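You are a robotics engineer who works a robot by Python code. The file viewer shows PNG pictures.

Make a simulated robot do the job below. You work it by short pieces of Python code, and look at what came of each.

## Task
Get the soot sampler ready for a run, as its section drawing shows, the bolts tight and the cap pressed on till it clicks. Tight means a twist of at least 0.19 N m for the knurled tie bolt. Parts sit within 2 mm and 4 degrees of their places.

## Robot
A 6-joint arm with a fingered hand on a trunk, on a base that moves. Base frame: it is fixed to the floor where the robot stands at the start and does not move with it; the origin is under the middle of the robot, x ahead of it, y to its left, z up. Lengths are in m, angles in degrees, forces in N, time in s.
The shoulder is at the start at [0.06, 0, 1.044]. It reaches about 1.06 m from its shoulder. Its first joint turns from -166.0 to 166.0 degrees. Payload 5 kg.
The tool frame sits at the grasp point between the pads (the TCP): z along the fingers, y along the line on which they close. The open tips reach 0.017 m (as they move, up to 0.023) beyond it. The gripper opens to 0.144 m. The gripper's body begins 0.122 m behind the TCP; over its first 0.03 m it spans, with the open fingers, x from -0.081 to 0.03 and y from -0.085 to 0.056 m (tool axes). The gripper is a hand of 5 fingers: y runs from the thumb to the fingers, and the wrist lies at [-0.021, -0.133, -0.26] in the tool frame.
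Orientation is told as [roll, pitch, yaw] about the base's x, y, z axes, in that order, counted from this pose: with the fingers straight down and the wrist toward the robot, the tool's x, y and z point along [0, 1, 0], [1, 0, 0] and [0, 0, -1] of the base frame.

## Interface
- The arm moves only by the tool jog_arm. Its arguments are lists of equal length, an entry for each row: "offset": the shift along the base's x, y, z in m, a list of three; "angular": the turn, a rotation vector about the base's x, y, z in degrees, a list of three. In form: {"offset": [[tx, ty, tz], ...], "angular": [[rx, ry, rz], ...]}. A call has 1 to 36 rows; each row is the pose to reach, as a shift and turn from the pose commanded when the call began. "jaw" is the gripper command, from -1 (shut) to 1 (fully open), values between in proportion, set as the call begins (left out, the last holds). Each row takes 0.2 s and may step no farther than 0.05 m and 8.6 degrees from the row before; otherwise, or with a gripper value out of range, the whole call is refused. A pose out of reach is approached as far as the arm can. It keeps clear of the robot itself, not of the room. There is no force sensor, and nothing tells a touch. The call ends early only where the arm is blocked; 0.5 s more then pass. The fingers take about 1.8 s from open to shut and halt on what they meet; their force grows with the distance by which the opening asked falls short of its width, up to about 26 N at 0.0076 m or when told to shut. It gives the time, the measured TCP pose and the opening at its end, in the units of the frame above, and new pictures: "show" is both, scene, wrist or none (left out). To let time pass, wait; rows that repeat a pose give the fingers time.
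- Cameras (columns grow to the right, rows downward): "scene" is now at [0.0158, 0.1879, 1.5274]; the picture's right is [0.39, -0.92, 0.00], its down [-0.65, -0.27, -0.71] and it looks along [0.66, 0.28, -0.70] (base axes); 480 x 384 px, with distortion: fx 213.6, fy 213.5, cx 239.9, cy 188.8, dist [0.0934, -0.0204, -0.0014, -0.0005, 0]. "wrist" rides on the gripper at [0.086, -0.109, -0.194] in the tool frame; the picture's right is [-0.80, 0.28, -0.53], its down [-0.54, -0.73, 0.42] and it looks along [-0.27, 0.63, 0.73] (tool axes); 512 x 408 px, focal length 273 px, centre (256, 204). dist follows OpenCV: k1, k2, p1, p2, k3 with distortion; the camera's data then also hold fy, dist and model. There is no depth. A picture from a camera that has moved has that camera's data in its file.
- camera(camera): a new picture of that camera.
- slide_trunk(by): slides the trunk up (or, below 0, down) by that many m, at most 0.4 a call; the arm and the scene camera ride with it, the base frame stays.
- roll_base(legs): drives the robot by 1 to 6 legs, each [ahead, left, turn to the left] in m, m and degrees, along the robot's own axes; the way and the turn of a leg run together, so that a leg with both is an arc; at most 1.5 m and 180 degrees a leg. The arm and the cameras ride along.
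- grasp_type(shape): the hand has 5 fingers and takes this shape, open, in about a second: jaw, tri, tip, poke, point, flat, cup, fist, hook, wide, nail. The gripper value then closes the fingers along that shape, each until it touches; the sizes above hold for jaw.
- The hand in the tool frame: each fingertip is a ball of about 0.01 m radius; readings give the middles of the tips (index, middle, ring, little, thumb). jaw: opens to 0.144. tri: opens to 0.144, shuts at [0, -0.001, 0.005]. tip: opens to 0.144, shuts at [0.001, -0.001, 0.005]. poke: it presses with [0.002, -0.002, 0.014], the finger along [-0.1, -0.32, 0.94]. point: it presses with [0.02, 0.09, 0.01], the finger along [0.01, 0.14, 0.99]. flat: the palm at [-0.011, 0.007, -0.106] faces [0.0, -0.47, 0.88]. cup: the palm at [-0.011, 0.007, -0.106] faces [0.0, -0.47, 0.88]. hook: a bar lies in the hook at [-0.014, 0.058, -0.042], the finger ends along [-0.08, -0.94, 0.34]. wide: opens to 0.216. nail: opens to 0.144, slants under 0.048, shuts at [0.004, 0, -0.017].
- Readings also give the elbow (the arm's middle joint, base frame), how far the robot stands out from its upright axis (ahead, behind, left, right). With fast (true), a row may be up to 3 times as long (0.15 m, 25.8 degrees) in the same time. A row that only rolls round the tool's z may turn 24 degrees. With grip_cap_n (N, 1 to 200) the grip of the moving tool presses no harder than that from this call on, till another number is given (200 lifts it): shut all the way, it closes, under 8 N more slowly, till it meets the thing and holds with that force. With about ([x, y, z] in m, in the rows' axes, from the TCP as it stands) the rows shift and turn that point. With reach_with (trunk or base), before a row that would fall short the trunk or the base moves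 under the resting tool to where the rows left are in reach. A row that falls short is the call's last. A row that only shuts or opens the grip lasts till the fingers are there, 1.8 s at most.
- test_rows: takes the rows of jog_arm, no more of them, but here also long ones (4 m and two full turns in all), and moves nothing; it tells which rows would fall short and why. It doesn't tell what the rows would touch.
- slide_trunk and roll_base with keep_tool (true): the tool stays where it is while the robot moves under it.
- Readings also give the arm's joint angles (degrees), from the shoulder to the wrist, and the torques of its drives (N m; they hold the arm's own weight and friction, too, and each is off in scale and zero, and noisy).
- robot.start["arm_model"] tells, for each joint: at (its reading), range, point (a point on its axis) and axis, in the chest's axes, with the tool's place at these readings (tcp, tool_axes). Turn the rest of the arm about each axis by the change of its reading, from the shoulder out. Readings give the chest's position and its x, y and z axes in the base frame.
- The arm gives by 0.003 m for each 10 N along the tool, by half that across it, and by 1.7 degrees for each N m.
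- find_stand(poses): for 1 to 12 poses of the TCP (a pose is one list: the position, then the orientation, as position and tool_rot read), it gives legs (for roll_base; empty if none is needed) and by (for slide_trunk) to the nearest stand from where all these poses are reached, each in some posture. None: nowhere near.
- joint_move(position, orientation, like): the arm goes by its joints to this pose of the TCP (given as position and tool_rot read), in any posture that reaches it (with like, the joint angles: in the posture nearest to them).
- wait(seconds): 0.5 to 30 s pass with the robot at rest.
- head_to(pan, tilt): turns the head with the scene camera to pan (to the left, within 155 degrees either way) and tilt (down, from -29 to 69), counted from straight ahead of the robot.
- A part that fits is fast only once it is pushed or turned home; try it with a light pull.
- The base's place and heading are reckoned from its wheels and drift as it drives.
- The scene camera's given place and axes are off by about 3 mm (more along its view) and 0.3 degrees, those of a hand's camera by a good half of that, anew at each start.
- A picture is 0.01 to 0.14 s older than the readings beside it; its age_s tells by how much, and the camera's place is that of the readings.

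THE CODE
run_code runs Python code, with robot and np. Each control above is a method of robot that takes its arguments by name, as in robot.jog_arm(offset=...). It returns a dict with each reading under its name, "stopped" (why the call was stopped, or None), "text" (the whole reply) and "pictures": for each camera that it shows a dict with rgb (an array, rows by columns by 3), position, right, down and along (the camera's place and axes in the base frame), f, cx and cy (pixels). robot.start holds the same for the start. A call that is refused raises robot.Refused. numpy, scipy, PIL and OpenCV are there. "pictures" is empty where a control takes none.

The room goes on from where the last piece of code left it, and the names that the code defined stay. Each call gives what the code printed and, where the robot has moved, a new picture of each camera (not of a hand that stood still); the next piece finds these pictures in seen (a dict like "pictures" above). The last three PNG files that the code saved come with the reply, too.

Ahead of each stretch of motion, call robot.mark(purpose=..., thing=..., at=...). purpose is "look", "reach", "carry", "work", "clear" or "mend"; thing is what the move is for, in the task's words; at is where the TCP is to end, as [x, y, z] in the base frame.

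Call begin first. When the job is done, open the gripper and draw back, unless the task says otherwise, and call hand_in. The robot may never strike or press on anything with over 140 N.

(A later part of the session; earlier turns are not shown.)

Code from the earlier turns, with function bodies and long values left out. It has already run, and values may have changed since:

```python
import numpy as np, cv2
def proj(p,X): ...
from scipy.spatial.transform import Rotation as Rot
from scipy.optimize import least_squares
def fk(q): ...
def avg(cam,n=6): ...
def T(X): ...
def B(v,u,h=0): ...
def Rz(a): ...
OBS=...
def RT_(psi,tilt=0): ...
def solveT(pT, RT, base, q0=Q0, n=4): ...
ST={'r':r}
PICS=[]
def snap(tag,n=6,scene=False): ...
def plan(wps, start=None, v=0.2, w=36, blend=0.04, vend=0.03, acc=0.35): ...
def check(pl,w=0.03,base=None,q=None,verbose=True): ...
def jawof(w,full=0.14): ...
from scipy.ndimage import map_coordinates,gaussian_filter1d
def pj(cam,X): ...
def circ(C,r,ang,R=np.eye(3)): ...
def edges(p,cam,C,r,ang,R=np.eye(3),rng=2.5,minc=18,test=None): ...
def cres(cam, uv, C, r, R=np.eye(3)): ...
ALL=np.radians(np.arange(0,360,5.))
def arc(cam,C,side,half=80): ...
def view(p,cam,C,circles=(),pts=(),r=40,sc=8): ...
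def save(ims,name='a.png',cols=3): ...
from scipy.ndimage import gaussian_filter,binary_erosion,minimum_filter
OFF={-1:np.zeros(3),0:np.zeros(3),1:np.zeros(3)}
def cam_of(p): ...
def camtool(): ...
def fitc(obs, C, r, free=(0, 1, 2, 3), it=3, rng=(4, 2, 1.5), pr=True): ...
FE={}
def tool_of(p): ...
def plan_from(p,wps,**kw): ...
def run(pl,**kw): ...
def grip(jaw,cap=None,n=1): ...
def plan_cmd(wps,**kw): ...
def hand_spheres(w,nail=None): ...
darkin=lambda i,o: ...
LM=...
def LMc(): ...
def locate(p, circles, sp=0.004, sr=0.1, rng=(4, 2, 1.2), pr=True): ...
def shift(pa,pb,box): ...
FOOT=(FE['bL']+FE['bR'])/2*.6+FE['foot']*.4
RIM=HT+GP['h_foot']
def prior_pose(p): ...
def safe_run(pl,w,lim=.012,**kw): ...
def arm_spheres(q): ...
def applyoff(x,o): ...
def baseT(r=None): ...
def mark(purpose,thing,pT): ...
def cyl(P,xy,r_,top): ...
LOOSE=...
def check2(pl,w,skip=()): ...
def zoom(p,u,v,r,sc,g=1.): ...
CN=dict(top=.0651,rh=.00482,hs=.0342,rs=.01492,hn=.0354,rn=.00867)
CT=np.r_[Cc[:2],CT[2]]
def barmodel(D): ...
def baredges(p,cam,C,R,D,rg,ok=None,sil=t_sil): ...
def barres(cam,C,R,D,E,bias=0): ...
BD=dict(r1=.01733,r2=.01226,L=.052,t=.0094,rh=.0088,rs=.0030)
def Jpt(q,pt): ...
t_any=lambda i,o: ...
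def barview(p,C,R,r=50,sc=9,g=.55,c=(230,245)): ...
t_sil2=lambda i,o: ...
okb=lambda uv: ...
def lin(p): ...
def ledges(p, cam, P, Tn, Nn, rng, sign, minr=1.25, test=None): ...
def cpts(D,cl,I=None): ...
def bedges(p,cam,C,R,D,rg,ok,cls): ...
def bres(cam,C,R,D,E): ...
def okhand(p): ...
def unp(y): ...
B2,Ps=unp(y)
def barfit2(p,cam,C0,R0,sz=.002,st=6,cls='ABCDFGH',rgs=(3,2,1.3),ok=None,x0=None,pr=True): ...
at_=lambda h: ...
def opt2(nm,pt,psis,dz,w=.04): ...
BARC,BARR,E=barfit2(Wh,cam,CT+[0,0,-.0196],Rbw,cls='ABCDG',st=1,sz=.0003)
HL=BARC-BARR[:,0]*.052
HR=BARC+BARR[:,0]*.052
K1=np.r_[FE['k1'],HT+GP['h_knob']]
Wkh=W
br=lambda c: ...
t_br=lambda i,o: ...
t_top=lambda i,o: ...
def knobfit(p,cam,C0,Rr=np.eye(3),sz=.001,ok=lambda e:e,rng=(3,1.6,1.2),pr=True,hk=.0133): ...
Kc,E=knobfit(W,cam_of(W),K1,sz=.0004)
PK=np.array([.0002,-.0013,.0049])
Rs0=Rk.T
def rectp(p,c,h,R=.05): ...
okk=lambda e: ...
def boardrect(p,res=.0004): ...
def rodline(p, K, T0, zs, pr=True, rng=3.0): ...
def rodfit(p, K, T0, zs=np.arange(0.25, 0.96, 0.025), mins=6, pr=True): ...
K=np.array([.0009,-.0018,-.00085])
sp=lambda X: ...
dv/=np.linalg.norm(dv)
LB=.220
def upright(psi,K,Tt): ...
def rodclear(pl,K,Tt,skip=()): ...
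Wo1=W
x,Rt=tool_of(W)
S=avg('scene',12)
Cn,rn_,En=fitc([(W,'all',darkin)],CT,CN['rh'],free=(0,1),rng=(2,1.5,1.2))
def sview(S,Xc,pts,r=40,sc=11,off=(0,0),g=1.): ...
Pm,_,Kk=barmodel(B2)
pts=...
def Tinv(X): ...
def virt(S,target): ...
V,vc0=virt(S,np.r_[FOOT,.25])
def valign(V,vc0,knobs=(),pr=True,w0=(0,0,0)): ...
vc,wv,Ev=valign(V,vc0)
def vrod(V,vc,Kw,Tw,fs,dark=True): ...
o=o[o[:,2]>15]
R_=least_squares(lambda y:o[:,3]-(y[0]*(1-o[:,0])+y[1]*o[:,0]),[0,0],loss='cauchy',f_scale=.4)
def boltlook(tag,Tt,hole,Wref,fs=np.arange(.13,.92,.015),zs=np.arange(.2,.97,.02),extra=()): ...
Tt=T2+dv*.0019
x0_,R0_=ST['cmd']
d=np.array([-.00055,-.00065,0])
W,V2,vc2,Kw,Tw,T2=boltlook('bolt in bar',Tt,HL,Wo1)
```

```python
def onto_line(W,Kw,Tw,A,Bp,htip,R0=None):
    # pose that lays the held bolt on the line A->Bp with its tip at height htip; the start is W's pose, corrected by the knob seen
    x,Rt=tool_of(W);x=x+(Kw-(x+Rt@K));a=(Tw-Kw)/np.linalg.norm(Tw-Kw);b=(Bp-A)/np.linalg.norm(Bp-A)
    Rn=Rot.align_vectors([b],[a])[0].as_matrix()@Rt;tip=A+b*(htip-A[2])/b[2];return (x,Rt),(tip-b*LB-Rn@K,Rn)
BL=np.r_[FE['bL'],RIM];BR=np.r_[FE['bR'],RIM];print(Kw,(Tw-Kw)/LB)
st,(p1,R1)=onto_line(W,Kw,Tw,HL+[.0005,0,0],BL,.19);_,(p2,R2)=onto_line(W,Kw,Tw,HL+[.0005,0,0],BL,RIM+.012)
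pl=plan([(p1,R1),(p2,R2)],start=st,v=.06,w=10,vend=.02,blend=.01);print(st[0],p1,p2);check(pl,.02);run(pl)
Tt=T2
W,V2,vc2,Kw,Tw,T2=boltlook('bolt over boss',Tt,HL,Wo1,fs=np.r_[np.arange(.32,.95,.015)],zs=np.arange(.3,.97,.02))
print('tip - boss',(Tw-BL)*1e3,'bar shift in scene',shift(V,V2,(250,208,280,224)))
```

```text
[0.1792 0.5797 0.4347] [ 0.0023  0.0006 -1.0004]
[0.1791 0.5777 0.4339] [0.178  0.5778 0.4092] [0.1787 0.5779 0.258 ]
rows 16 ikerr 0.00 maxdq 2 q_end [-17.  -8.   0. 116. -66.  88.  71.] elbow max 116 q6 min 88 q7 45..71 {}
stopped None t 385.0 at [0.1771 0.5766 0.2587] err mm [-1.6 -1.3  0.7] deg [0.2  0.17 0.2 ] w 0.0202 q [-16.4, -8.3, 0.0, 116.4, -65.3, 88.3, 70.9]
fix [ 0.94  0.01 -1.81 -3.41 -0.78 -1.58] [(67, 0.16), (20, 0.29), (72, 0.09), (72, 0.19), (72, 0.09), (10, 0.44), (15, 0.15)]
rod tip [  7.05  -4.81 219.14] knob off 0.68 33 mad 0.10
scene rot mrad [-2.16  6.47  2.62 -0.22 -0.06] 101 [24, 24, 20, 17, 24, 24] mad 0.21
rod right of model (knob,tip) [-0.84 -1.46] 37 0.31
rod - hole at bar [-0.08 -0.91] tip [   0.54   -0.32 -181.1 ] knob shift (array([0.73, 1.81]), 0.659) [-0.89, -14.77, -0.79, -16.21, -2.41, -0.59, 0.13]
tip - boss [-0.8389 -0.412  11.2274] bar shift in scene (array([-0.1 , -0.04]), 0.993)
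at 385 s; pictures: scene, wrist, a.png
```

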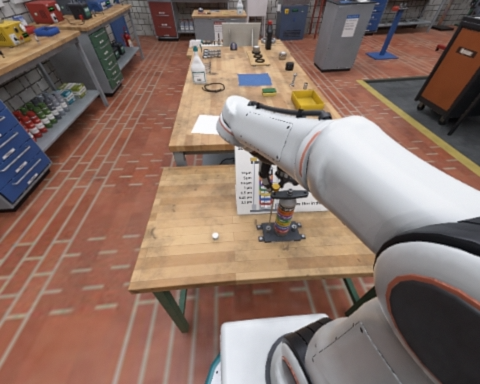

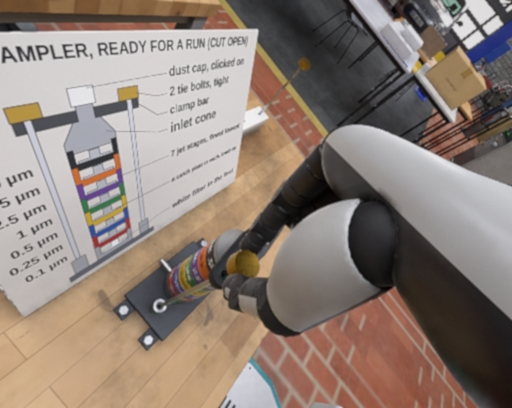

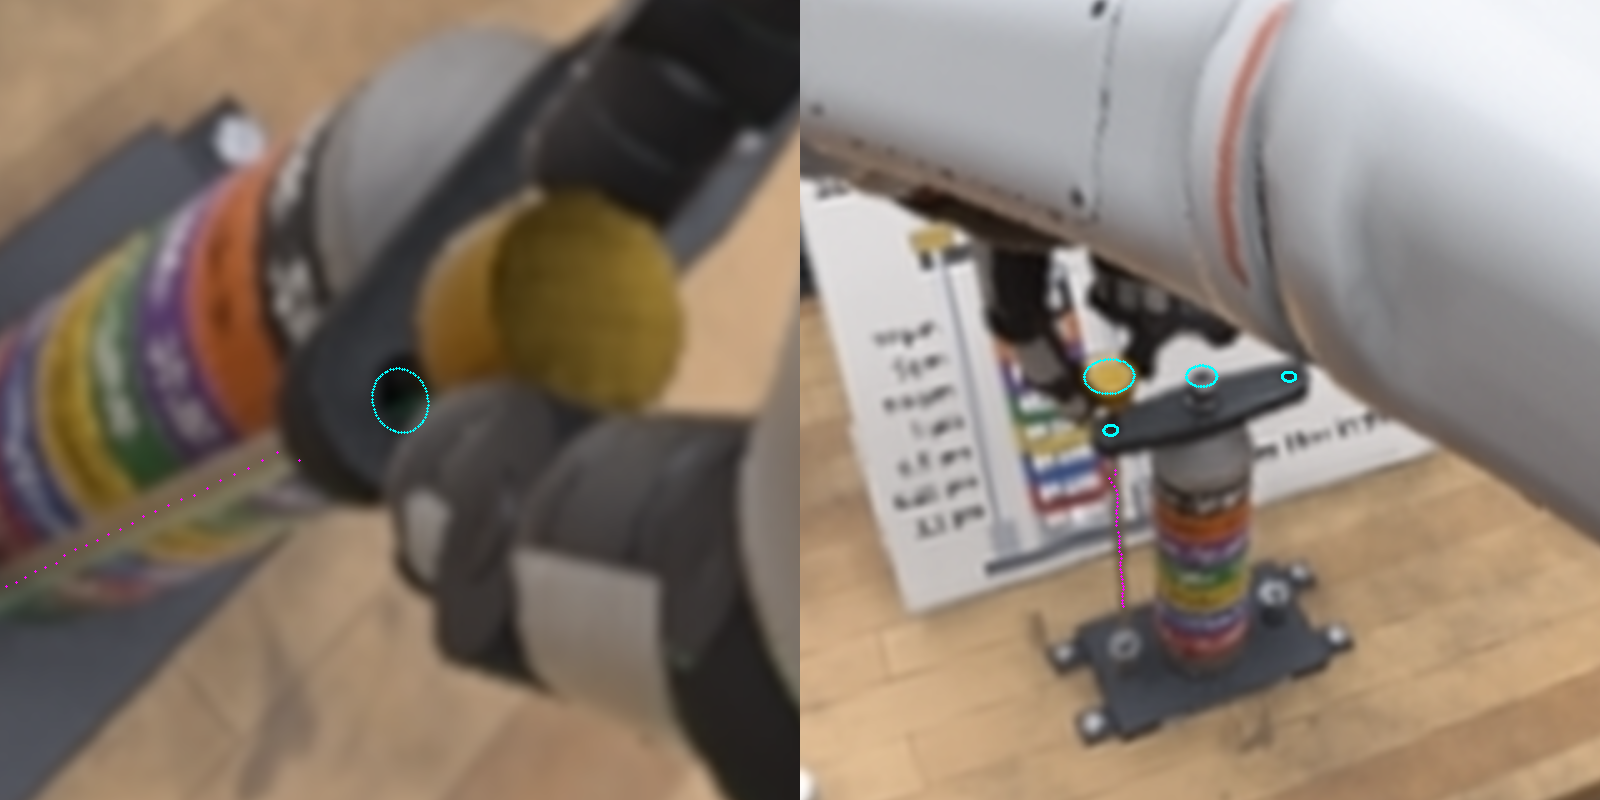

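```python
im0=view(W,cam_of(W),BL,[(BL,.003)],[pj(cam_of(W),Tw)],r=20,sc=16)
def Fz(ref,r=None):
    r=r or ST['r'];J=Jpt(r['joint angles'],np.array([0,0,.005]))[:,2];d=np.array(r['joint torques'])-ref;w=np.array([0,1,0,1,3,3,0]);return float(-(J*w*w)@d/((J*w*w)@J))
ref=np.array(ST['r']['joint torques']);x0_,R0_=ST['cmd'];d=np.array([.0006,.0005,0]);z0=tool_of(W)[0][2]
run(plan_cmd([(x0_+d-[0,0,.005],R0_),(x0_+d-[0,0,.016],R0_)],v=.02,vend=.012,blend=.001));dz=.016;print('F',Fz(ref))
while Fz(ref)<3.5 and dz<.0215:
    dz+=.003;run((ST['cmd'],[(x0_+d-[0,0,dz-.0015],R0_),(x0_+d-[0,0,dz],R0_)]));print(dz,'F',Fz(ref))
Wi=snap('bolt in boss',12);locate(Wi,LMc()[:1]+LMc()[2:],sp=.002);x,Rt=tool_of(Wi);Kn,E=knobfit(Wi,camtool(),K,Rs0,sz=.0005,ok=okk);print('knob top',x+Rt@K,'gap to bar mm',((x+Rt@K)[2]-.014-BARC[2])*1e3)
save([im0,view(Wi,cam_of(Wi),BL,[(BL,.003)],r=20,sc=16),view(Wi,camtool(),K,[],E,r=40,sc=8)])
```

```text
stopped None t 386.5 at [0.1784 0.5775 0.2439] err mm [-1.  -0.9  1.9] deg [0.09 0.07 0.23] w 0.0202 q [-16.6, -7.5, 0.0, 117.9, -64.9, 86.0, 73.4]
F 0.20920739110859318
stopped None t 387.3 at [0.1802 0.5769 0.2408] err mm [ 0.9 -1.5  1.8] deg [0.07 0.05 0.13] w 0.0202 q [-16.5, -7.4, 0.0, 118.2, -64.8, 85.7, 73.8]
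0.019 F -0.5204955733918295
stopped None t 388.1 at [0.1799 0.5782 0.2373] err mm [ 0.6 -0.2  1.3] deg [0.15 0.03 0.09] w 0.0203 q [-16.5, -7.4, 0.0, 118.5, -64.8, 85.2, 74.3]
0.022 F 3.1233781161336087
fix [-1.07 -0.69 -0.27 -1.63  0.11 -0.01] [(66, 0.12), (72, 0.1), (72, 0.06), (72, 0.09), (17, 0.69)]
bolt in boss knob [ 2.37 -1.67 -0.94] d [1.28 0.74 0.09] [(20, 0.07, 0.24), (8, -0.18, 0.37), (9, 0.48, 0.11)]
knob top [0.179  0.5793 0.2381] gap to bar mm 4.984499514639529
at 388 s; pictures: scene, wrist, a.png
```

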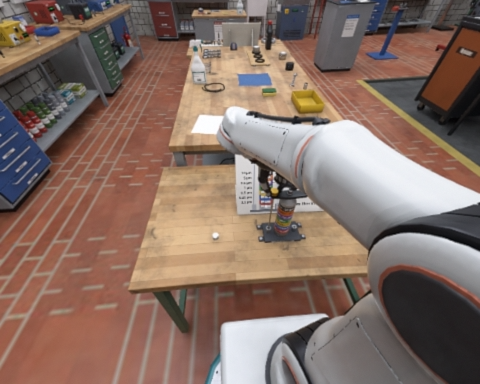

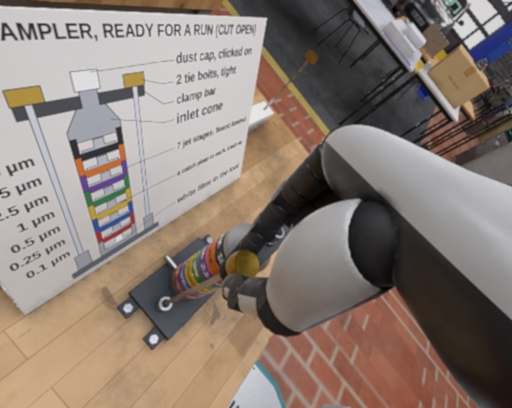

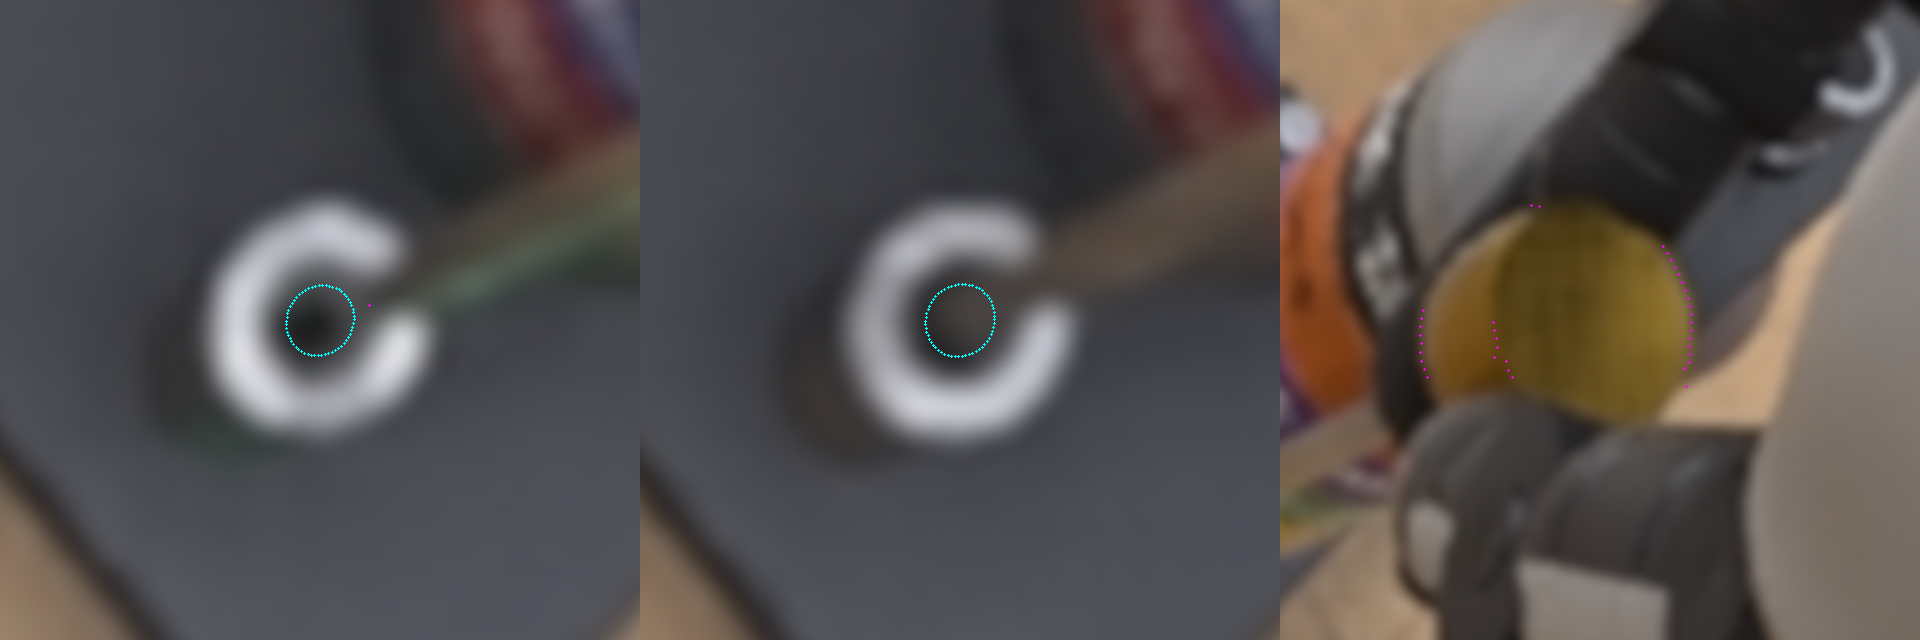

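```python
rowsF=[]
for i,p in enumerate(PICS):
    if p['stand']!=3 or i<70: continue
    old=p.pop('fix',None);x0_,R0_=tool_of(p)
    if old is None or np.hypot(*(x0_[:2]-FOOT))>.075 or not .1<x0_[2]<.3:
        if old is not None: p['fix']=old
        continue
    locate(p,LMc(),sp=.003,pr=False);x1,R1=tool_of(p);psi=np.degrees(np.arctan2(R1[1,1],R1[0,1]));psi=psi-360 if psi>90 else psi;rowsF.append((psi,*((x1-x0_)*1e3),x1[2]));p['fix']=old
A=np.array(rowsF)
for lo,hi in((-60,-40),(-90,-60),(-200,-150)):
    m=(A[:,0]>=lo)&(A[:,0]<hi);print(lo,hi,m.sum(),A[m].mean(0).round(2),A[m].std(0).round(2))
print(A[A[:,0]<-150].round(2))
Ts=[]
for k in range(3): r=robot.wait(seconds=.5);Ts.append(r['joint torques']);print(r['joint torques'],round(Fz(ref,r),1))
print(ref)
```

```text
-60 -40 4 [-54.63   0.18  -1.1   -1.12   0.17] [3.19 0.72 0.64 0.58 0.02]
-90 -60 34 [-71.62  -0.24  -0.35  -0.94   0.18] [5.49 0.63 0.68 0.88 0.05]
-200 -150 4 [-177.79    1.13    1.75   -1.2     0.23] [4.37 0.69 0.42 0.81 0.02]
[[-180.07    0.58    2.18   -0.06    0.24]
 [-180.22    0.78    1.04   -1.38    0.22]
 [-180.64    2.31    1.9    -1.03    0.21]
 [-170.24    0.87    1.88   -2.33    0.26]]
[0.49, -13.55, -0.75, -14.57, -2.11, 0.06, -0.08] 3.5
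[0.63, -13.65, -0.65, -14.76, -2.16, 0.04, -0.07] 3.1
[0.68, -13.93, -0.69, -14.56, -2.16, 0.06, -0.07] 3.0
[ -0.89 -14.77  -0.79 -16.21  -2.41  -0.59   0.13]
at 390 s; pictures: scene, wrist
```

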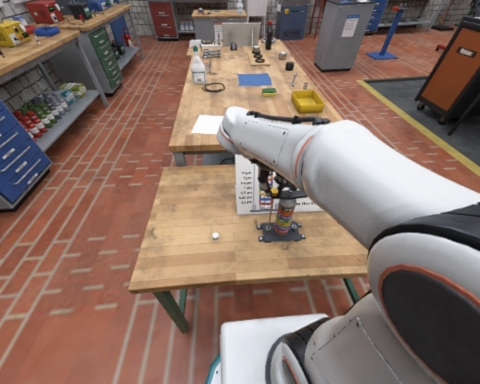

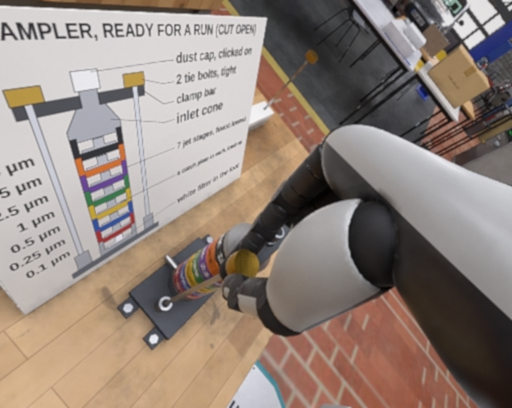

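```python
def psi_of(R):
    p=np.degrees(np.arctan2(R[1,1],R[0,1]));return p-360 if p>90 else p
def turn(dpsi,Keff,feed=0,step=8.2,ramp=True,**kw):
    x,R=ST['cmd'];c=x+R@Keff;n=int(np.ceil(abs(dpsi)/step))+(1 if ramp else 0)
    w=np.ones(n);
    if ramp and n>2: w[0]=w[-1]=.5
    s=np.cumsum(w)/w.sum();L=[(c-[0,0,feed*f_]-Rz(dpsi*f_)@R@Keff,Rz(dpsi*f_)@R) for f_ in s];pl=((x,R),L)
    e,wo,q=check(pl,.02,verbose=False);assert e<.05 and min(wo.values())>.012,(e,wo);return run(pl,**kw)
Keff=np.array([-.0003,-.00175,-.0009]);mark('work','tie bolt',ST['cmd'][0])
turn(-145,Keff,feed=.0008)
print(ST['r']['joint torques'],ST['r']['fingertips'])
W=snap('turn1',12);El=locate(W,LMc(),sp=.003);x,Rt=tool_of(W);Kn,E=knobfit(W,camtool(),K,Rt.T,sz=.001,ok=okk);print('knob top',x+Rt@Kn,x+Rt@K)
S=avg('scene',8);V3,vc0=virt(S,np.r_[FOOT,.25])
save([view(W,camtool(),np.array([0,0,.04]),[],E,r=80,sc=5),view(V3,vc,np.r_[FOOT,.2],[(CT,.008),(HL,.0037),(HR,.0037)],r=50,sc=8)])
```

```text
stopped None t 394.0 at [0.1768 0.5821 0.2386] err mm [0.  1.4 3.5] deg [-0.08  0.12  0.12] w 0.018 q [7.3, 19.9, 0.0, 86.0, -34.3, 137.5, 154.4]
[0.68, -21.55, -0.68, -11.43, 0.16, 2.04, 0.33] [[0.0013, 0.0174, 0.0063], [-0.0118, -0.0022, -0.0842], [-0.0343, -0.0059, -0.0932], [-0.0521, -0.0074, -0.1001], [-0.0001, -0.0221, 0.004]]
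fix [ 1.49  0.34 -1.72 -1.1  -0.47  1.3 ] [(19, 0.96), (72, 0.09), (72, 0.12), (72, 0.17), (20, 0.27), (72, 0.12)]
turn1 knob [ 0.97 -2.04 -0.48] d [ 0.16 -0.18 -0.38] [(20, -0.08, 0.17), (6, -0.31, 0.23), (12, -0.19, 0.51)]
knob top [0.1794 0.5802 0.2372] [0.1792 0.5804 0.2375]
at 394 s; pictures: scene, wrist, a.png
```

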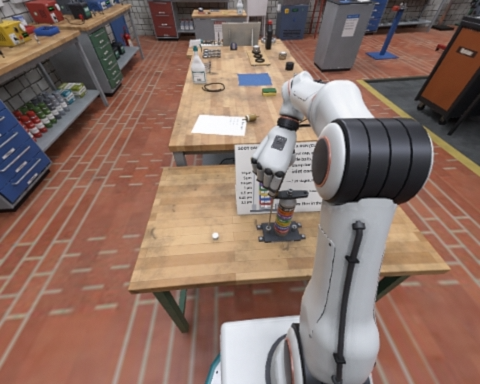

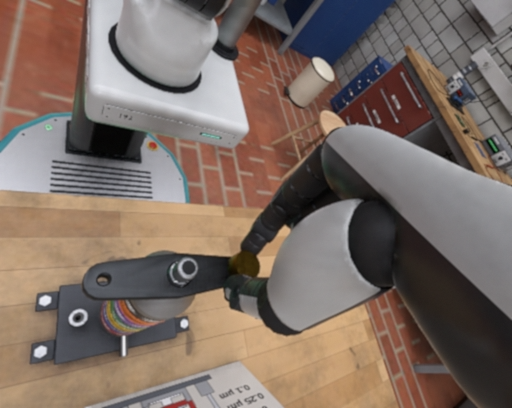

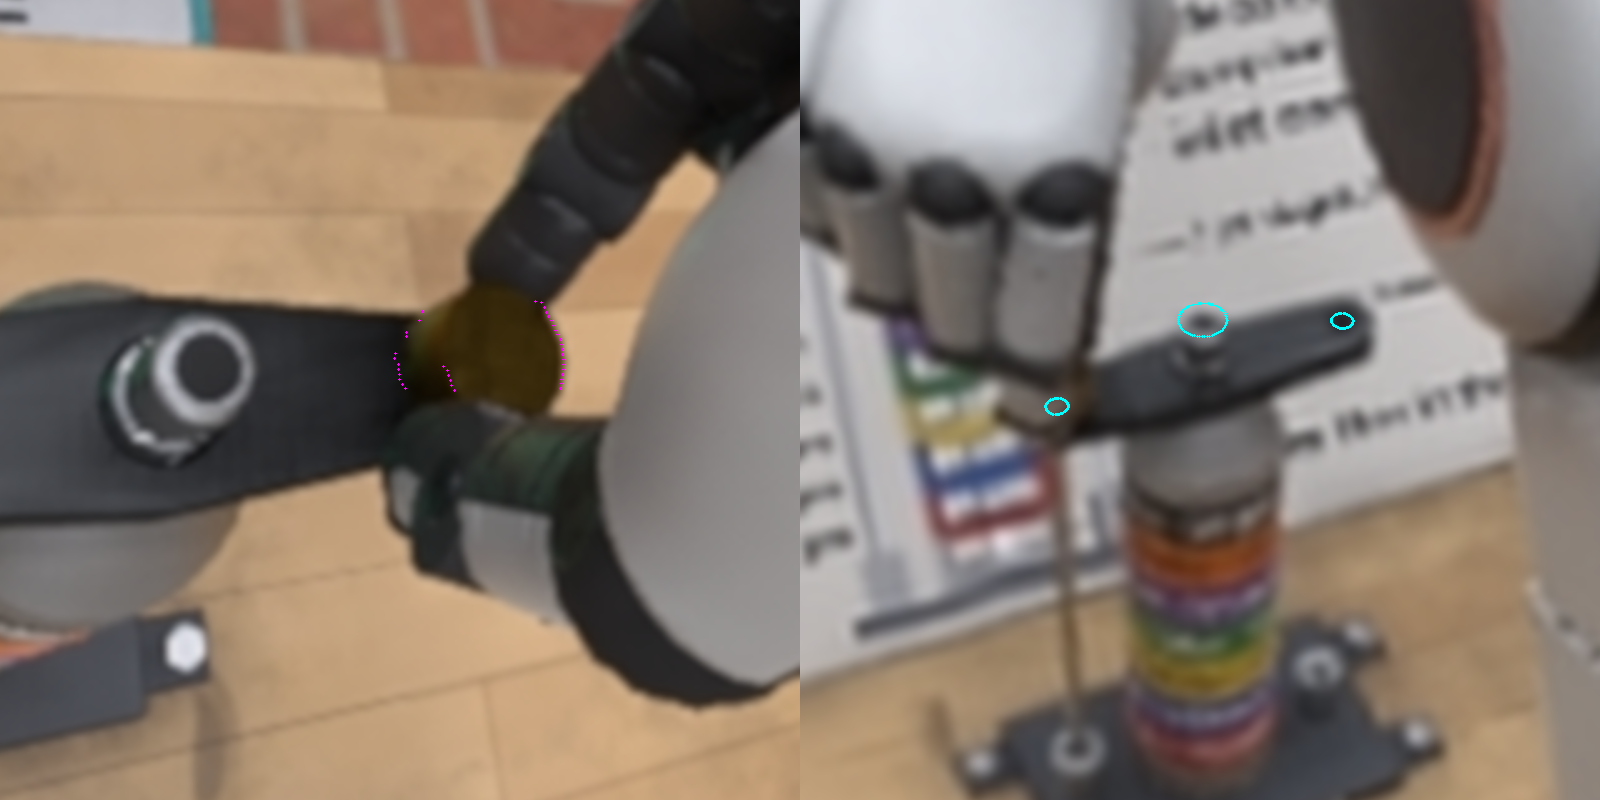

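```python
def barworld(p,cls='ABCG',st=3,sz=.0004,ok=None,C0=None,R0=None):
    cam=cam_of(p);C,R,E=barfit2(p,cam,BARC if C0 is None else C0,BARR if R0 is None else R0,cls=cls,st=st,sz=sz,ok=ok or (lambda uv:uv[:,0]<222))
    Cn,rn_,En=fitc([(p,'all',darkin)],CT,CN['rh'],free=(0,1),rng=(3,2,1.3),pr=False)
    print('bar - foot',((C[:2]-FOOT)*1e3).round(2),'z %.4f'%C[2],'normal',R[:,2].round(4),'yaw %.2f'%np.degrees(np.arctan2(R[1,0],R[0,0])),'neck - foot',((Cn[:2]-FOOT)*1e3).round(2),'holes - bosses',((C-R[:,0]*.052)[:2]-FE['bL'])*1e3,((C+R[:,0]*.052)[:2]-FE['bR'])*1e3)
    return C,R,E+[En[0][1]],Cn
LMs=lambda idx:[LMc()[i] for i in idx];print(LM)
El=locate(W,LMs([1,2,3,5]),sp=.003)
C_,R_b,E,Cn=barworld(W)
save([view(W,cam_of(W),BARC-[0,.0,.0],[(C_+R_b[:,0]*.052,.0037)],E+[e[0] for e in El],r=140,sc=4)])
for p in PICS:
    if p['tag'] in('bar over','bar on neck','bar seated','bar after','bar hover'): print(p['tag'],p['read']['joint torques'])
```

```text
[('bL', 'r_boss', 'h_boss'), ('bR', 'r_boss', 'h_boss'), ('sFL', 'r_scr', 'h_scr'), ('sFR', 'r_scr', 'h_scr'), ('sNL', 'r_scr', 'h_scr'), ('sNR', 'r_scr', 'h_scr')]
fix [ 1.49  0.35 -1.79 -1.17 -0.47  0.62] [(72, 0.09), (72, 0.1), (72, 0.17), (72, 0.12)]
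turn1 [179.11 528.68 219.06] d [-0.75  0.46 -0.01  0.01 -0.6  -0.54] [('A', 43, 0.01, 0.29), ('G', 1, -0.07, 0.0)]
bar - foot [-0.69  0.46] z 0.2191 normal [-0.0036  0.0102  0.9999] yaw -90.46 neck - foot [-0.84 -0.39] holes - bosses [-0.4277  0.6457] [-1.4174 -0.0028]
bar hover [0.14, -21.51, -0.37, -9.59, -0.75, 1.46, 0.04]
bar over [-0.57, -23.59, -0.63, -14.26, -0.28, 1.03, 0.1]
bar on neck [-0.1, -22.56, -0.73, -14.55, -0.27, 1.27, 0.01]
bar seated [0.88, -21.46, -0.59, -13.15, -0.79, 0.95, 0.07]
bar after [0.09, -23.65, -0.68, -13.66, -0.5, 0.51, 0.1]
at 394 s; pictures: a.png
```

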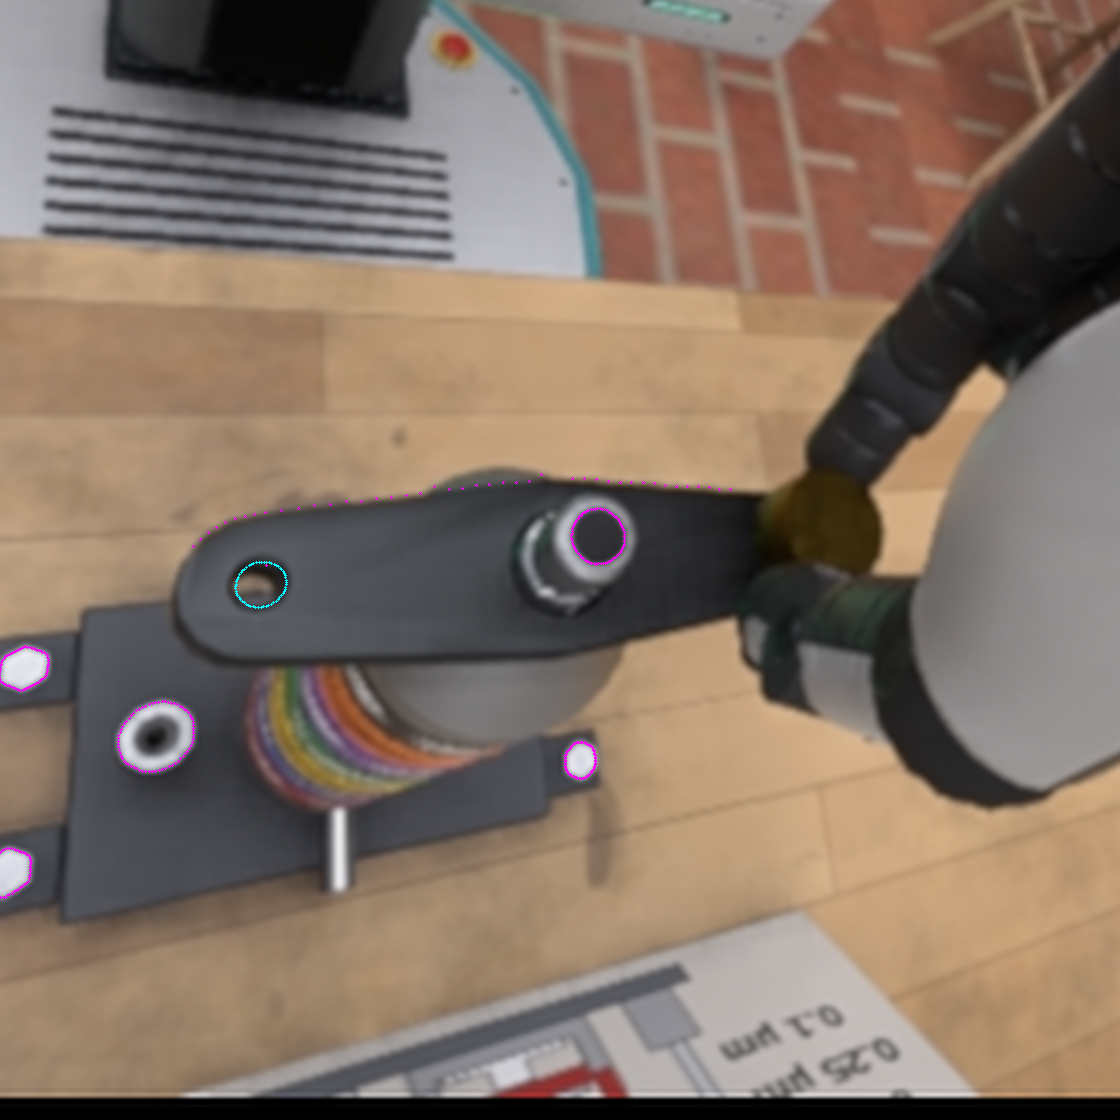

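```python
def Jw(q):
    # joint torques per unit wrench at the pinch, in table-frame axes
    q=np.array(q,float);Rb=Rz(baseT()[2]);Jv=Jpt(q,np.array([0,-.0015,.005]))@Rb.T
    Jr=np.array([Rot.from_matrix(fk(q+np.eye(7)[i]*.01)[1]@fk(q-np.eye(7)[i]*.01)[1].T).as_rotvec()/np.radians(.02) for i in range(7)])@Rb.T
    return np.c_[Jv,Jr]
def wrench(q,d,pr=True):
    J=Jw(q);sg=np.array([.6,.7,.3,.6,.08,.08,.03]);pri=np.array([30,30,30,.06,.06,5])
    y=np.linalg.lstsq(np.vstack([J/sg[:,None],np.diag(1/pri)]),np.r_[d/sg,np.zeros(6)],rcond=None)[0]
    if pr: print('hand pushes N',y[:3].round(1),'twists N m',y[3:].round(3),'J7 row',J[6].round(3),'res',(d-J@y).round(2))
    return y
t1=np.array(ST['r']['joint torques']);x,Rt=tool_of(W);mark('clear','tie bolt',x+[0,-.01,.04])
grip(jawof(.037));t0=np.array(ST['r']['joint torques']);print(t1,t0);wrench(ST['r']['joint angles'],t1-t0)
Wr=snap('bolt1 released',12);El=locate(Wr,LMs([1,2,3,5]),sp=.003)
Kr,E=knobfit(Wr,cam_of(Wr),np.r_[FE['bL']+[-.0005,0],.2373],sz=.001)
C_,R_b,E2,Cn=barworld(Wr)
save([view(Wr,cam_of(Wr),Kr,[],E,r=45,sc=9)])
```

```text
grip None 395.5 0.0371 [0.0009, 0.0304, 0.0058] [-0.0129, -0.0062, -0.0681] [-0.0002, -0.0312, 0.0049]
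[  0.68 -21.55  -0.68 -11.43   0.16   2.04   0.33] [ -0.17 -23.79  -0.59 -14.04   0.91   2.06   0.07]
hand pushes N [-4.6 -1.3 -4.4] twists N m [ 0.004  0.001 -0.087] J7 row [-0.044 -0.037  0.012 -0.505  0.349 -0.789] res [ 0.18  0.21 -0.09 -0.11 -0.    0.01 -0.  ]
fix [ 1.15  0.6  -1.35 -0.69 -0.5   0.86] [(72, 0.07), (72, 0.09), (72, 0.17), (72, 0.13)]
bolt1 released knob [179.48 581.29 235.95] d [ 0.03  1.26 -1.35] [(48, -0.11, 0.14), (17, 0.04, 0.21), (27, -0.38, 0.35)]
bolt1 released [179.11 528.74 219.06] d [-0.8   0.47 -0.01  0.02 -0.82 -0.49] [('A', 40, -0.02, 0.15)]
bar - foot [-0.68  0.52] z 0.2191 normal [-0.0038  0.014   0.9999] yaw -90.42 neck - foot [-0.83 -0.3 ] holes - bosses [-0.4588  0.7014] [-1.3739  0.0571]
at 395 s; pictures: scene, wrist, a.png
```

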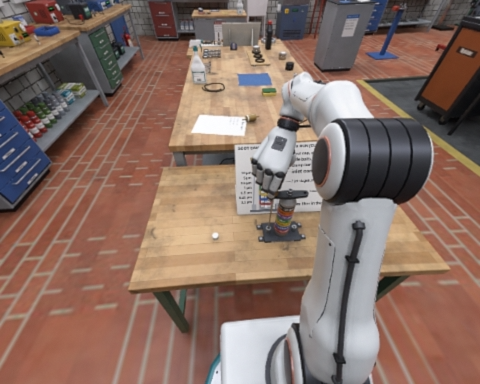

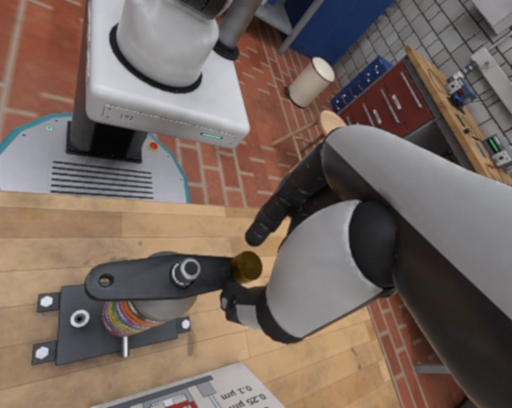

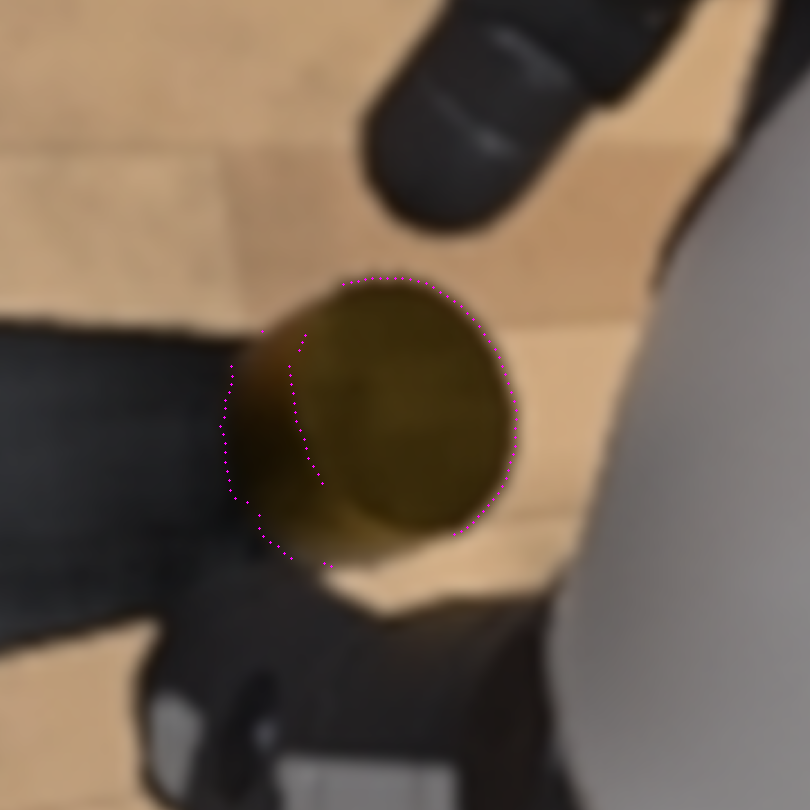

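```python
LOOSE['knobL']=lambda P:cyl(P,FE['bL'],.013,.238)
K2,E=knobfit(Wkh,cam_of(Wkh),np.array([.3765,.0905,K1[2]]),sz=.0001,ok=lambda e:e[e[:,0]<276])
Rk=RT_(-52);gk=K2-[0,0,.006]-Rk@PK;x,Rt=tool_of(Wr)
mark('reach','tie bolt',gk)
pl=plan_from(Wr,[(x+[0,0,.04],Rz(6)@Rt),(np.array([.21,.36,.31]),RT_(-135)),(gk+[-.02,.01,.07],Rk),(gk+[0,0,.03],Rk)],v=.22,w=41,blend=.04)
print(check2((0,pl[1][3:]),.04));safe_run(pl,.04,jaw=jawof(.040),grip_cap_n=26)
W=snap('bolt hover',10);prior_pose(W);Wkh2=W
Kc,E=knobfit(W,cam_of(W),K2,sz=.0002);save([view(W,cam_of(W),Kc,[],E,r=40,sc=8)])
```

```text
bolt hover knob [377.46  92.81 214.64] d [ 0.96  2.31 -0.  ] [(6, -0.13, 0.13), (27, 0.26, 0.33), (40, -0.08, 0.28)]
loose {'stack': 0.031}
0.031
rows 24 ikerr 0.50 maxdq 16 q_end [ 37.  40.   0.  55. -28.  58.   5.] elbow max 84 q6 min 58 q7 4..151 {'bolt2': 0.014}
Traceback (most recent call last):
  File "code188", line 6, in <module>
    print(check2((0,pl[1][3:]),.04));safe_run(pl,.04,jaw=jawof(.040),grip_cap_n=26)
                                     ~~~~~~~~^^^^^^^^^^^^^^^^^^^^^^^^^^^^^^^^^^^^^^
  File "code45", line 13, in safe_run
    e,wo,q=check(pl,w);assert e<.05 and min(wo.values())>lim,'plan rejected';return run(pl,**kw)
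                              ^^^^^^^^^^^^^^^^^^^^^^^^^^^^^^
AssertionError: plan rejected
at 395 s; pictures: none, as the robot has not moved
```

```python
best=None
for h,vv,uu,ps in((.27,.17,.36,-140),(.265,.15,.36,-135),(.265,.15,.38,-120),(.26,.13,.36,-130),(.265,.17,.33,-110)):
    pl=plan_from(Wr,[(x+[0,0,.033],Rz(6)@Rt),(np.array([vv,uu,h]),RT_(ps)),(gk+[-.02,.01,.055],Rk),(gk+[0,0,.03],Rk)],v=.22,w=41,blend=.03)
    d=check2((0,pl[1][3:]),.04);e,wo,q=check(pl,.04)
    if best is None and e<.05 and d>.012 and min(wo.values())>.012: best=pl
pl=best;safe_run(pl,.04,jaw=jawof(.040),grip_cap_n=26)
W=snap('bolt hover',10);prior_pose(W);Wkh2=W
Kc,E=knobfit(W,cam_of(W),K2,sz=.0002);save([view(W,cam_of(W),Kc,[],E,r=40,sc=8)])
```

```text
loose {'stack': 0.019, 'bar': 0.035}
rows 24 ikerr 0.00 maxdq 13 q_end [ 37.  40.   0.  55. -28.  58.   5.] elbow max 89 q6 min 58 q7 5..150 {'bolt2': 0.014}
loose {'stack': 0.015, 'bar': 0.032}
rows 24 ikerr 0.00 maxdq 12 q_end [ 37.  40.   0.  55. -28.  58.   5.] elbow max 95 q6 min 58 q7 5..150 {'bolt2': 0.014}
loose {'stack': 0.015, 'bar': 0.032, 'knobL': 0.032}
rows 24 ikerr 0.00 maxdq 12 q_end [ 37.  40.   0.  55. -28.  58.   5.] elbow max 102 q6 min 58 q7 5..150 {'bolt2': 0.014}
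loose {'stack': 0.013, 'bar': 0.029, 'knobL': 0.037}
rows 24 ikerr 0.00 maxdq 12 q_end [ 37.  40.   0.  55. -28.  58.   5.] elbow max 101 q6 min 58 q7 5..150 {'bolt2': 0.014}
loose {'stack': 0.018, 'bar': 0.033, 'knobL': 0.033}
rows 24 ikerr 0.00 maxdq 12 q_end [ 37.  40.   0.  55. -28.  58.   5.] elbow max 101 q6 min 58 q7 5..150 {'bolt2': 0.014}
rows 24 ikerr 0.00 maxdq 13 q_end [ 37.  40.   0.  55. -28.  58.   5.] elbow max 89 q6 min 58 q7 5..150 {'bolt2': 0.014}
stopped None t 401.5 at [0.3767 0.0902 0.2446] err mm [-1.4 -1.4  1.1] deg [-0.04  0.28 -0.24] w 0.0395 q [37.3, 39.7, 0.0, 54.8, -28.3, 58.7, 5.1]
bolt hover knob [376.92  91.68 214.58] d [-0.54 -1.13 -0.06] [(47, -0.24, 0.3), (26, -0.1, 0.18), (34, -0.42, 0.25)]
at 401 s; pictures: scene, wrist, a.png
```

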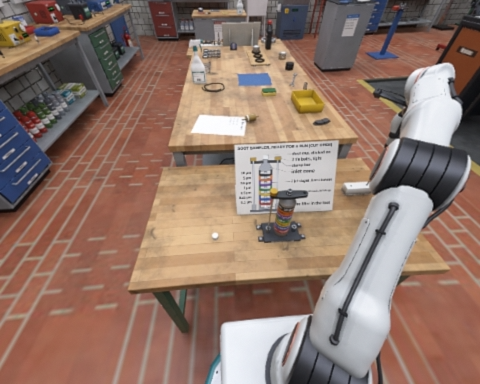

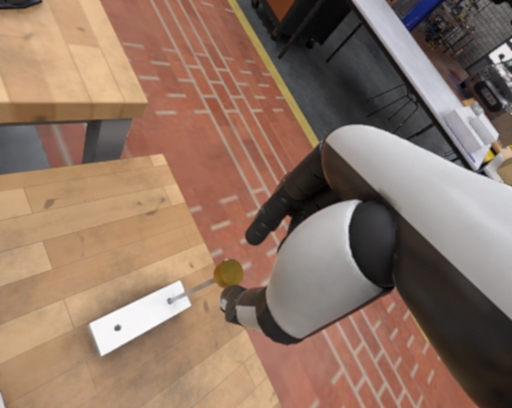

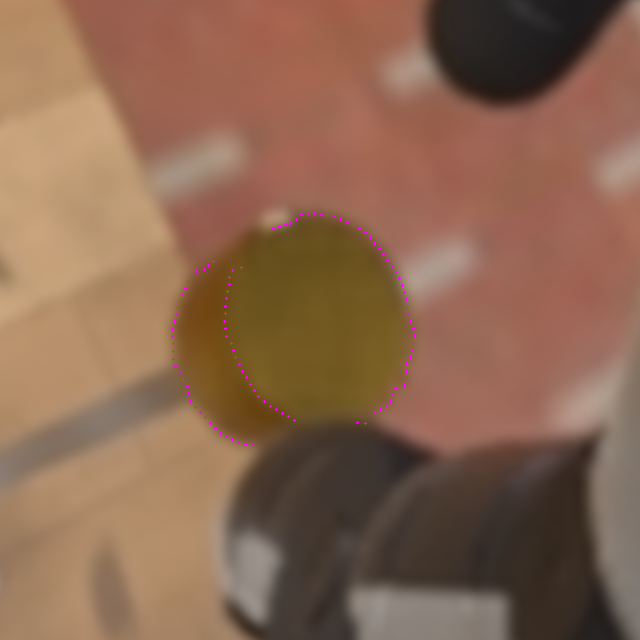

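```python
Kt=np.array([.0007,-.0015,-.0009]);g=Kc-Rk@Kt
pl=plan_from(W,[(g+[0,0,.012],Rk),(g,Rk)],v=.06);run(pl,jaw=jawof(.034))
Rs0=Rk.T;Wa=snap('bolt at',10);Pa,E=knobfit(Wa,camtool(),Kt+[0,0,.0004],Rs0,sz=.0002)
d=(Pa-Kt)*[1,1,0];print(d*1e3);assert np.abs(d).max()<.003
if np.abs(d).max()>.0011:
    x,Rt=ST['cmd'];run(((x,Rt),[(x+Rt@d*.9,Rt)]))
grip(-1,14);assert .015<ST['r']['grip_width']<.024
Wb=snap('bolt gripped',10);prior_pose(Wb);Pb,E=knobfit(Wb,camtool(),K,Rs0,sz=.0002,ok=okk)
assert np.abs(Pb-K).max()<.002
x,Rt=ST['cmd'];mark('carry','tie bolt',np.r_[FE['bR'],.236]);OBS.pop('bolt2',None)
run(plan_cmd([(x+[.001,.001,.06],Rt)],v=.06))
Wl=snap('bolt lifted',12);prior_pose(Wl)
Pl,E=knobfit(Wl,camtool(),Pb,Rs0,sz=.0002,ok=okk);K=np.r_[(Pl[:2]+Pb[:2])/2,-.0008]
T1,o=rodfit(Wl,K,K+[0,0,LB],np.arange(.3,.95,.025))
save([view(Wl,camtool(),K+(T1-K)*.9,[],[o]+[pj(camtool(),K+(T1-K)*L_/220) for L_ in(200,210,220,230,240)],r=22,sc=20),view(Wl,camtool(),np.array([0,0,.08]),[],E,r=55,sc=8)])
```

```text
stopped None t 402.5 at [0.3794 0.0901 0.215 ] err mm [2.1 0.1 1.3] deg [ 0.16 -0.02  0.33] w 0.0347 q [37.6, 39.9, 0.0, 58.8, -26.7, 53.6, 6.7]
bolt at knob [ 1.17 -1.71 -0.43] d [ 0.24  0.45 -0.07] [(48, -0.18, 0.11), (25, -0.41, 0.26), (31, -0.63, 0.45)]
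[ 0.4673 -0.208   0.    ]
grip None 403.8 0.0215 [0.0007, 0.0187, 0.0055] [-0.0118, -0.0057, -0.0749] [0.0005, -0.0224, 0.004]
bolt gripped knob [ 1.2  -2.38 -0.82] d [-0.12  0.64 -0.03] [(20, -0.19, 0.31), (13, -0.23, 0.36), (16, -0.27, 0.24)]
stopped None t 405.4 at [0.3773 0.0905 0.275 ] err mm [-1.  -0.6  1.4] deg [ 0.11 -0.05  0.29] w 0.0212 q [37.5, 40.1, 0.0, 49.9, -28.4, 63.8, 1.4]
bolt lifted knob [ 1.65 -2.   -0.79] d [ 0.59 -0.02 -0.04] [(21, -0.23, 0.35), (14, -0.79, 0.41), (20, -0.49, 0.29)]
rod tip [  1.68  -1.98 219.2 ] knob off 0.75 26 mad 0.02
at 405 s; pictures: scene, wrist, a.png
```

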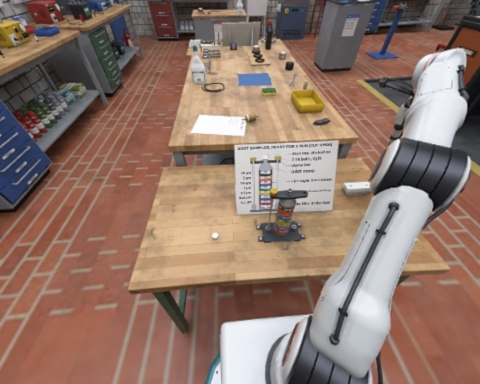

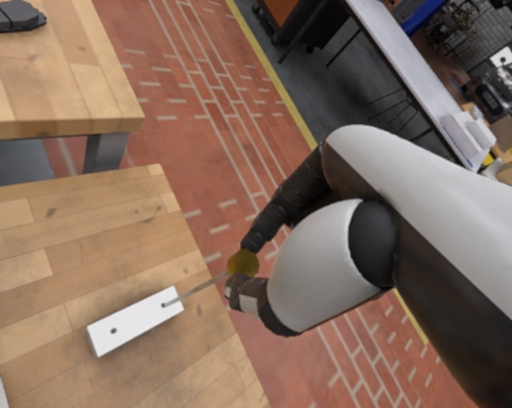

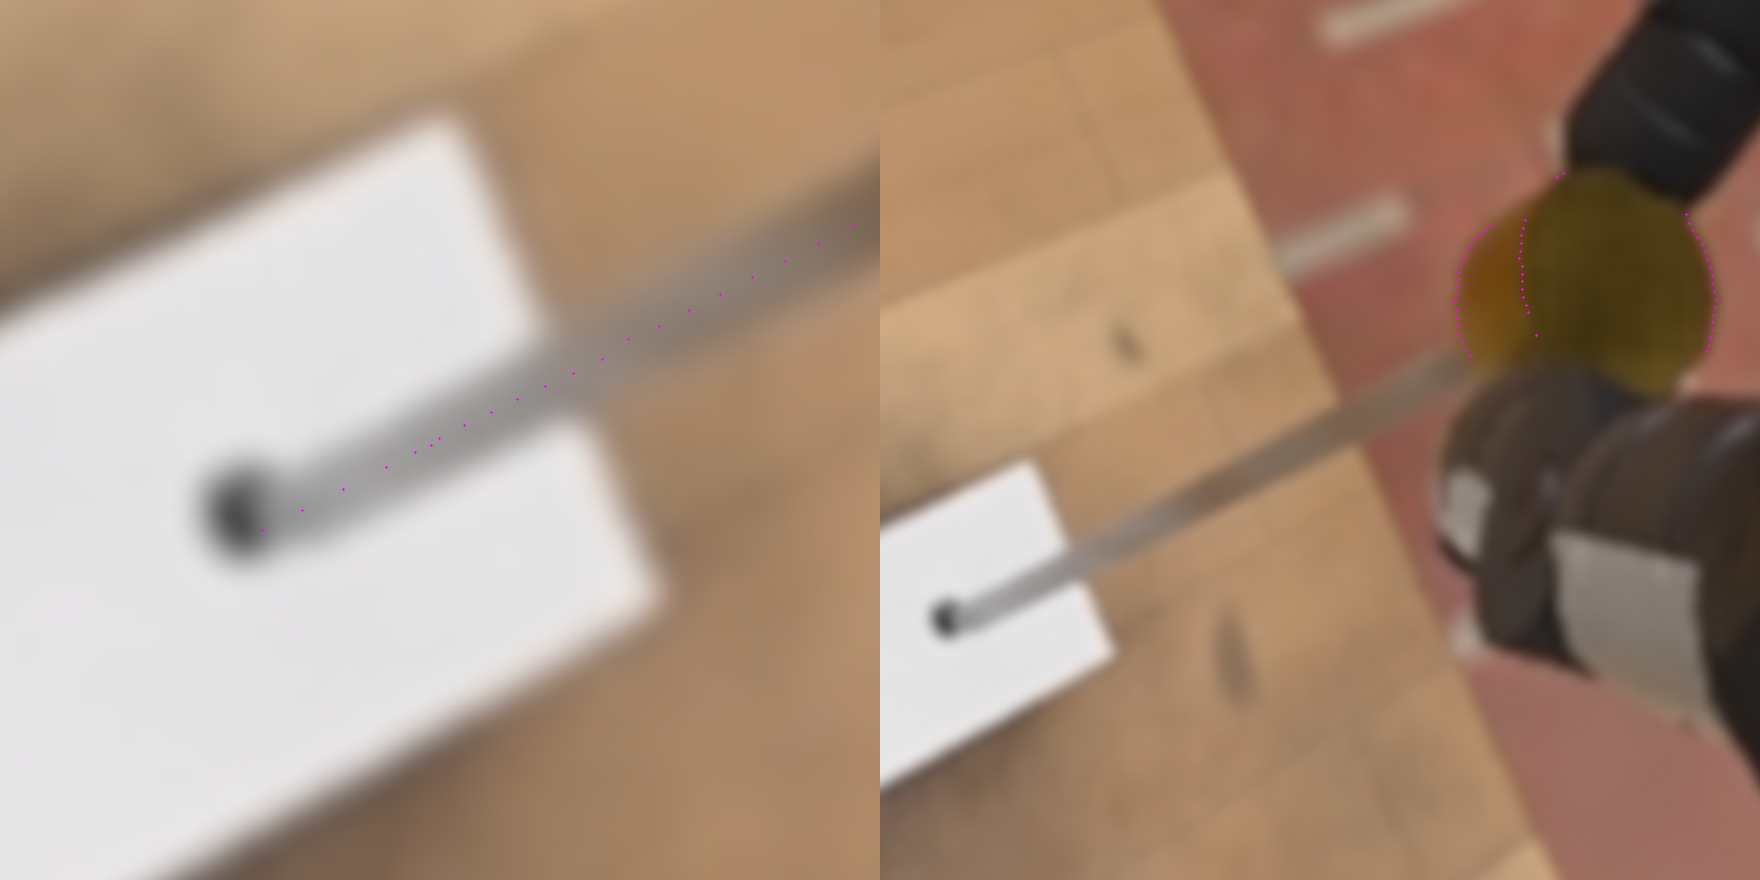

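```python
Tt=T1+dv*.005;K=K+np.array([.0004,.0003,0])
b=baseT()
for psi in(-70,-90,-105,-115):
    for h in(.447,.26):
        R=RT_(psi);pT=np.r_[FE['bR'],h];q,e=solveT(pT,R,b,np.array([0,20,0,90,-55,100,90.]),3);A_=arm_spheres(q);H=hand_spheres(.02)
        P=np.vstack([H[:,:3]@R.T+pT,A_[:,:3]@Rz(b[2]).T+[b[0],b[1],b[3]]]);r_=np.r_[H[:,3],A_[:,3]];vis=[]
        for z in np.linspace(h-.03,h-.22,6):
            X=np.r_[FE['bR'],z];d=X-vc[0];t=np.clip((P-vc[0])@d/(d@d),0,1);vis.append(int((np.linalg.norm(P-vc[0]-t[:,None]*d,axis=1)-r_).min()*1e3))
        cw=pT+R@camtool()[0];dd=(cw-BR)[:2];dd/=np.linalg.norm(dd);print(psi,h,'e %.2f'%e,q.round(0),vis,'boss sight past stack',round(abs(np.cross(np.r_[dd,0],np.r_[FOOT-BR[:2],0])[2])-.029,3))
```

```text
-70 0.447 e 0.00 [ -1. -11.   0.  92. -68. 105.  38.] [9, 18, 22, 25, 28, 31] boss sight past stack -0.012
-70 0.26 e 0.00 [ -1. -11.   0. 119. -61.  77.  65.] [5, 16, 20, 24, 28, 31] boss sight past stack -0.012
-90 0.447 e 0.00 [ -3.  -3.   0.  85. -80. 123.  45.] [0, 4, 8, 12, 16, 19] boss sight past stack 0.003
-90 0.26 e 0.00 [ -3.  -4.   0. 112. -66.  94.  76.] [6, 10, 15, 19, 23, 26] boss sight past stack 0.003
-105 0.447 e 0.00 [ -3.   2.   0.  78. -90. 139.  46.] [-10, -6, -1, 3, 6, 9] boss sight past stack 0.013
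-105 0.26 e 0.00 [ -3.   2.   0. 106. -68. 105.  82.] [2, 7, 12, 15, 15, 15] boss sight past stack 0.013
-115 0.447 e 0.00 [  -2.    6.    0.   74. -100.  153.   43.] [-17, -12, -7, -3, -1, 0] boss sight past stack 0.017
-115 0.26 e 0.00 [ -2.   5.   0. 101. -69. 113.  85.] [1, 4, 5, 5, 6, 7] boss sight past stack 0.017
at 405 s; pictures: none, as the robot has not moved
```

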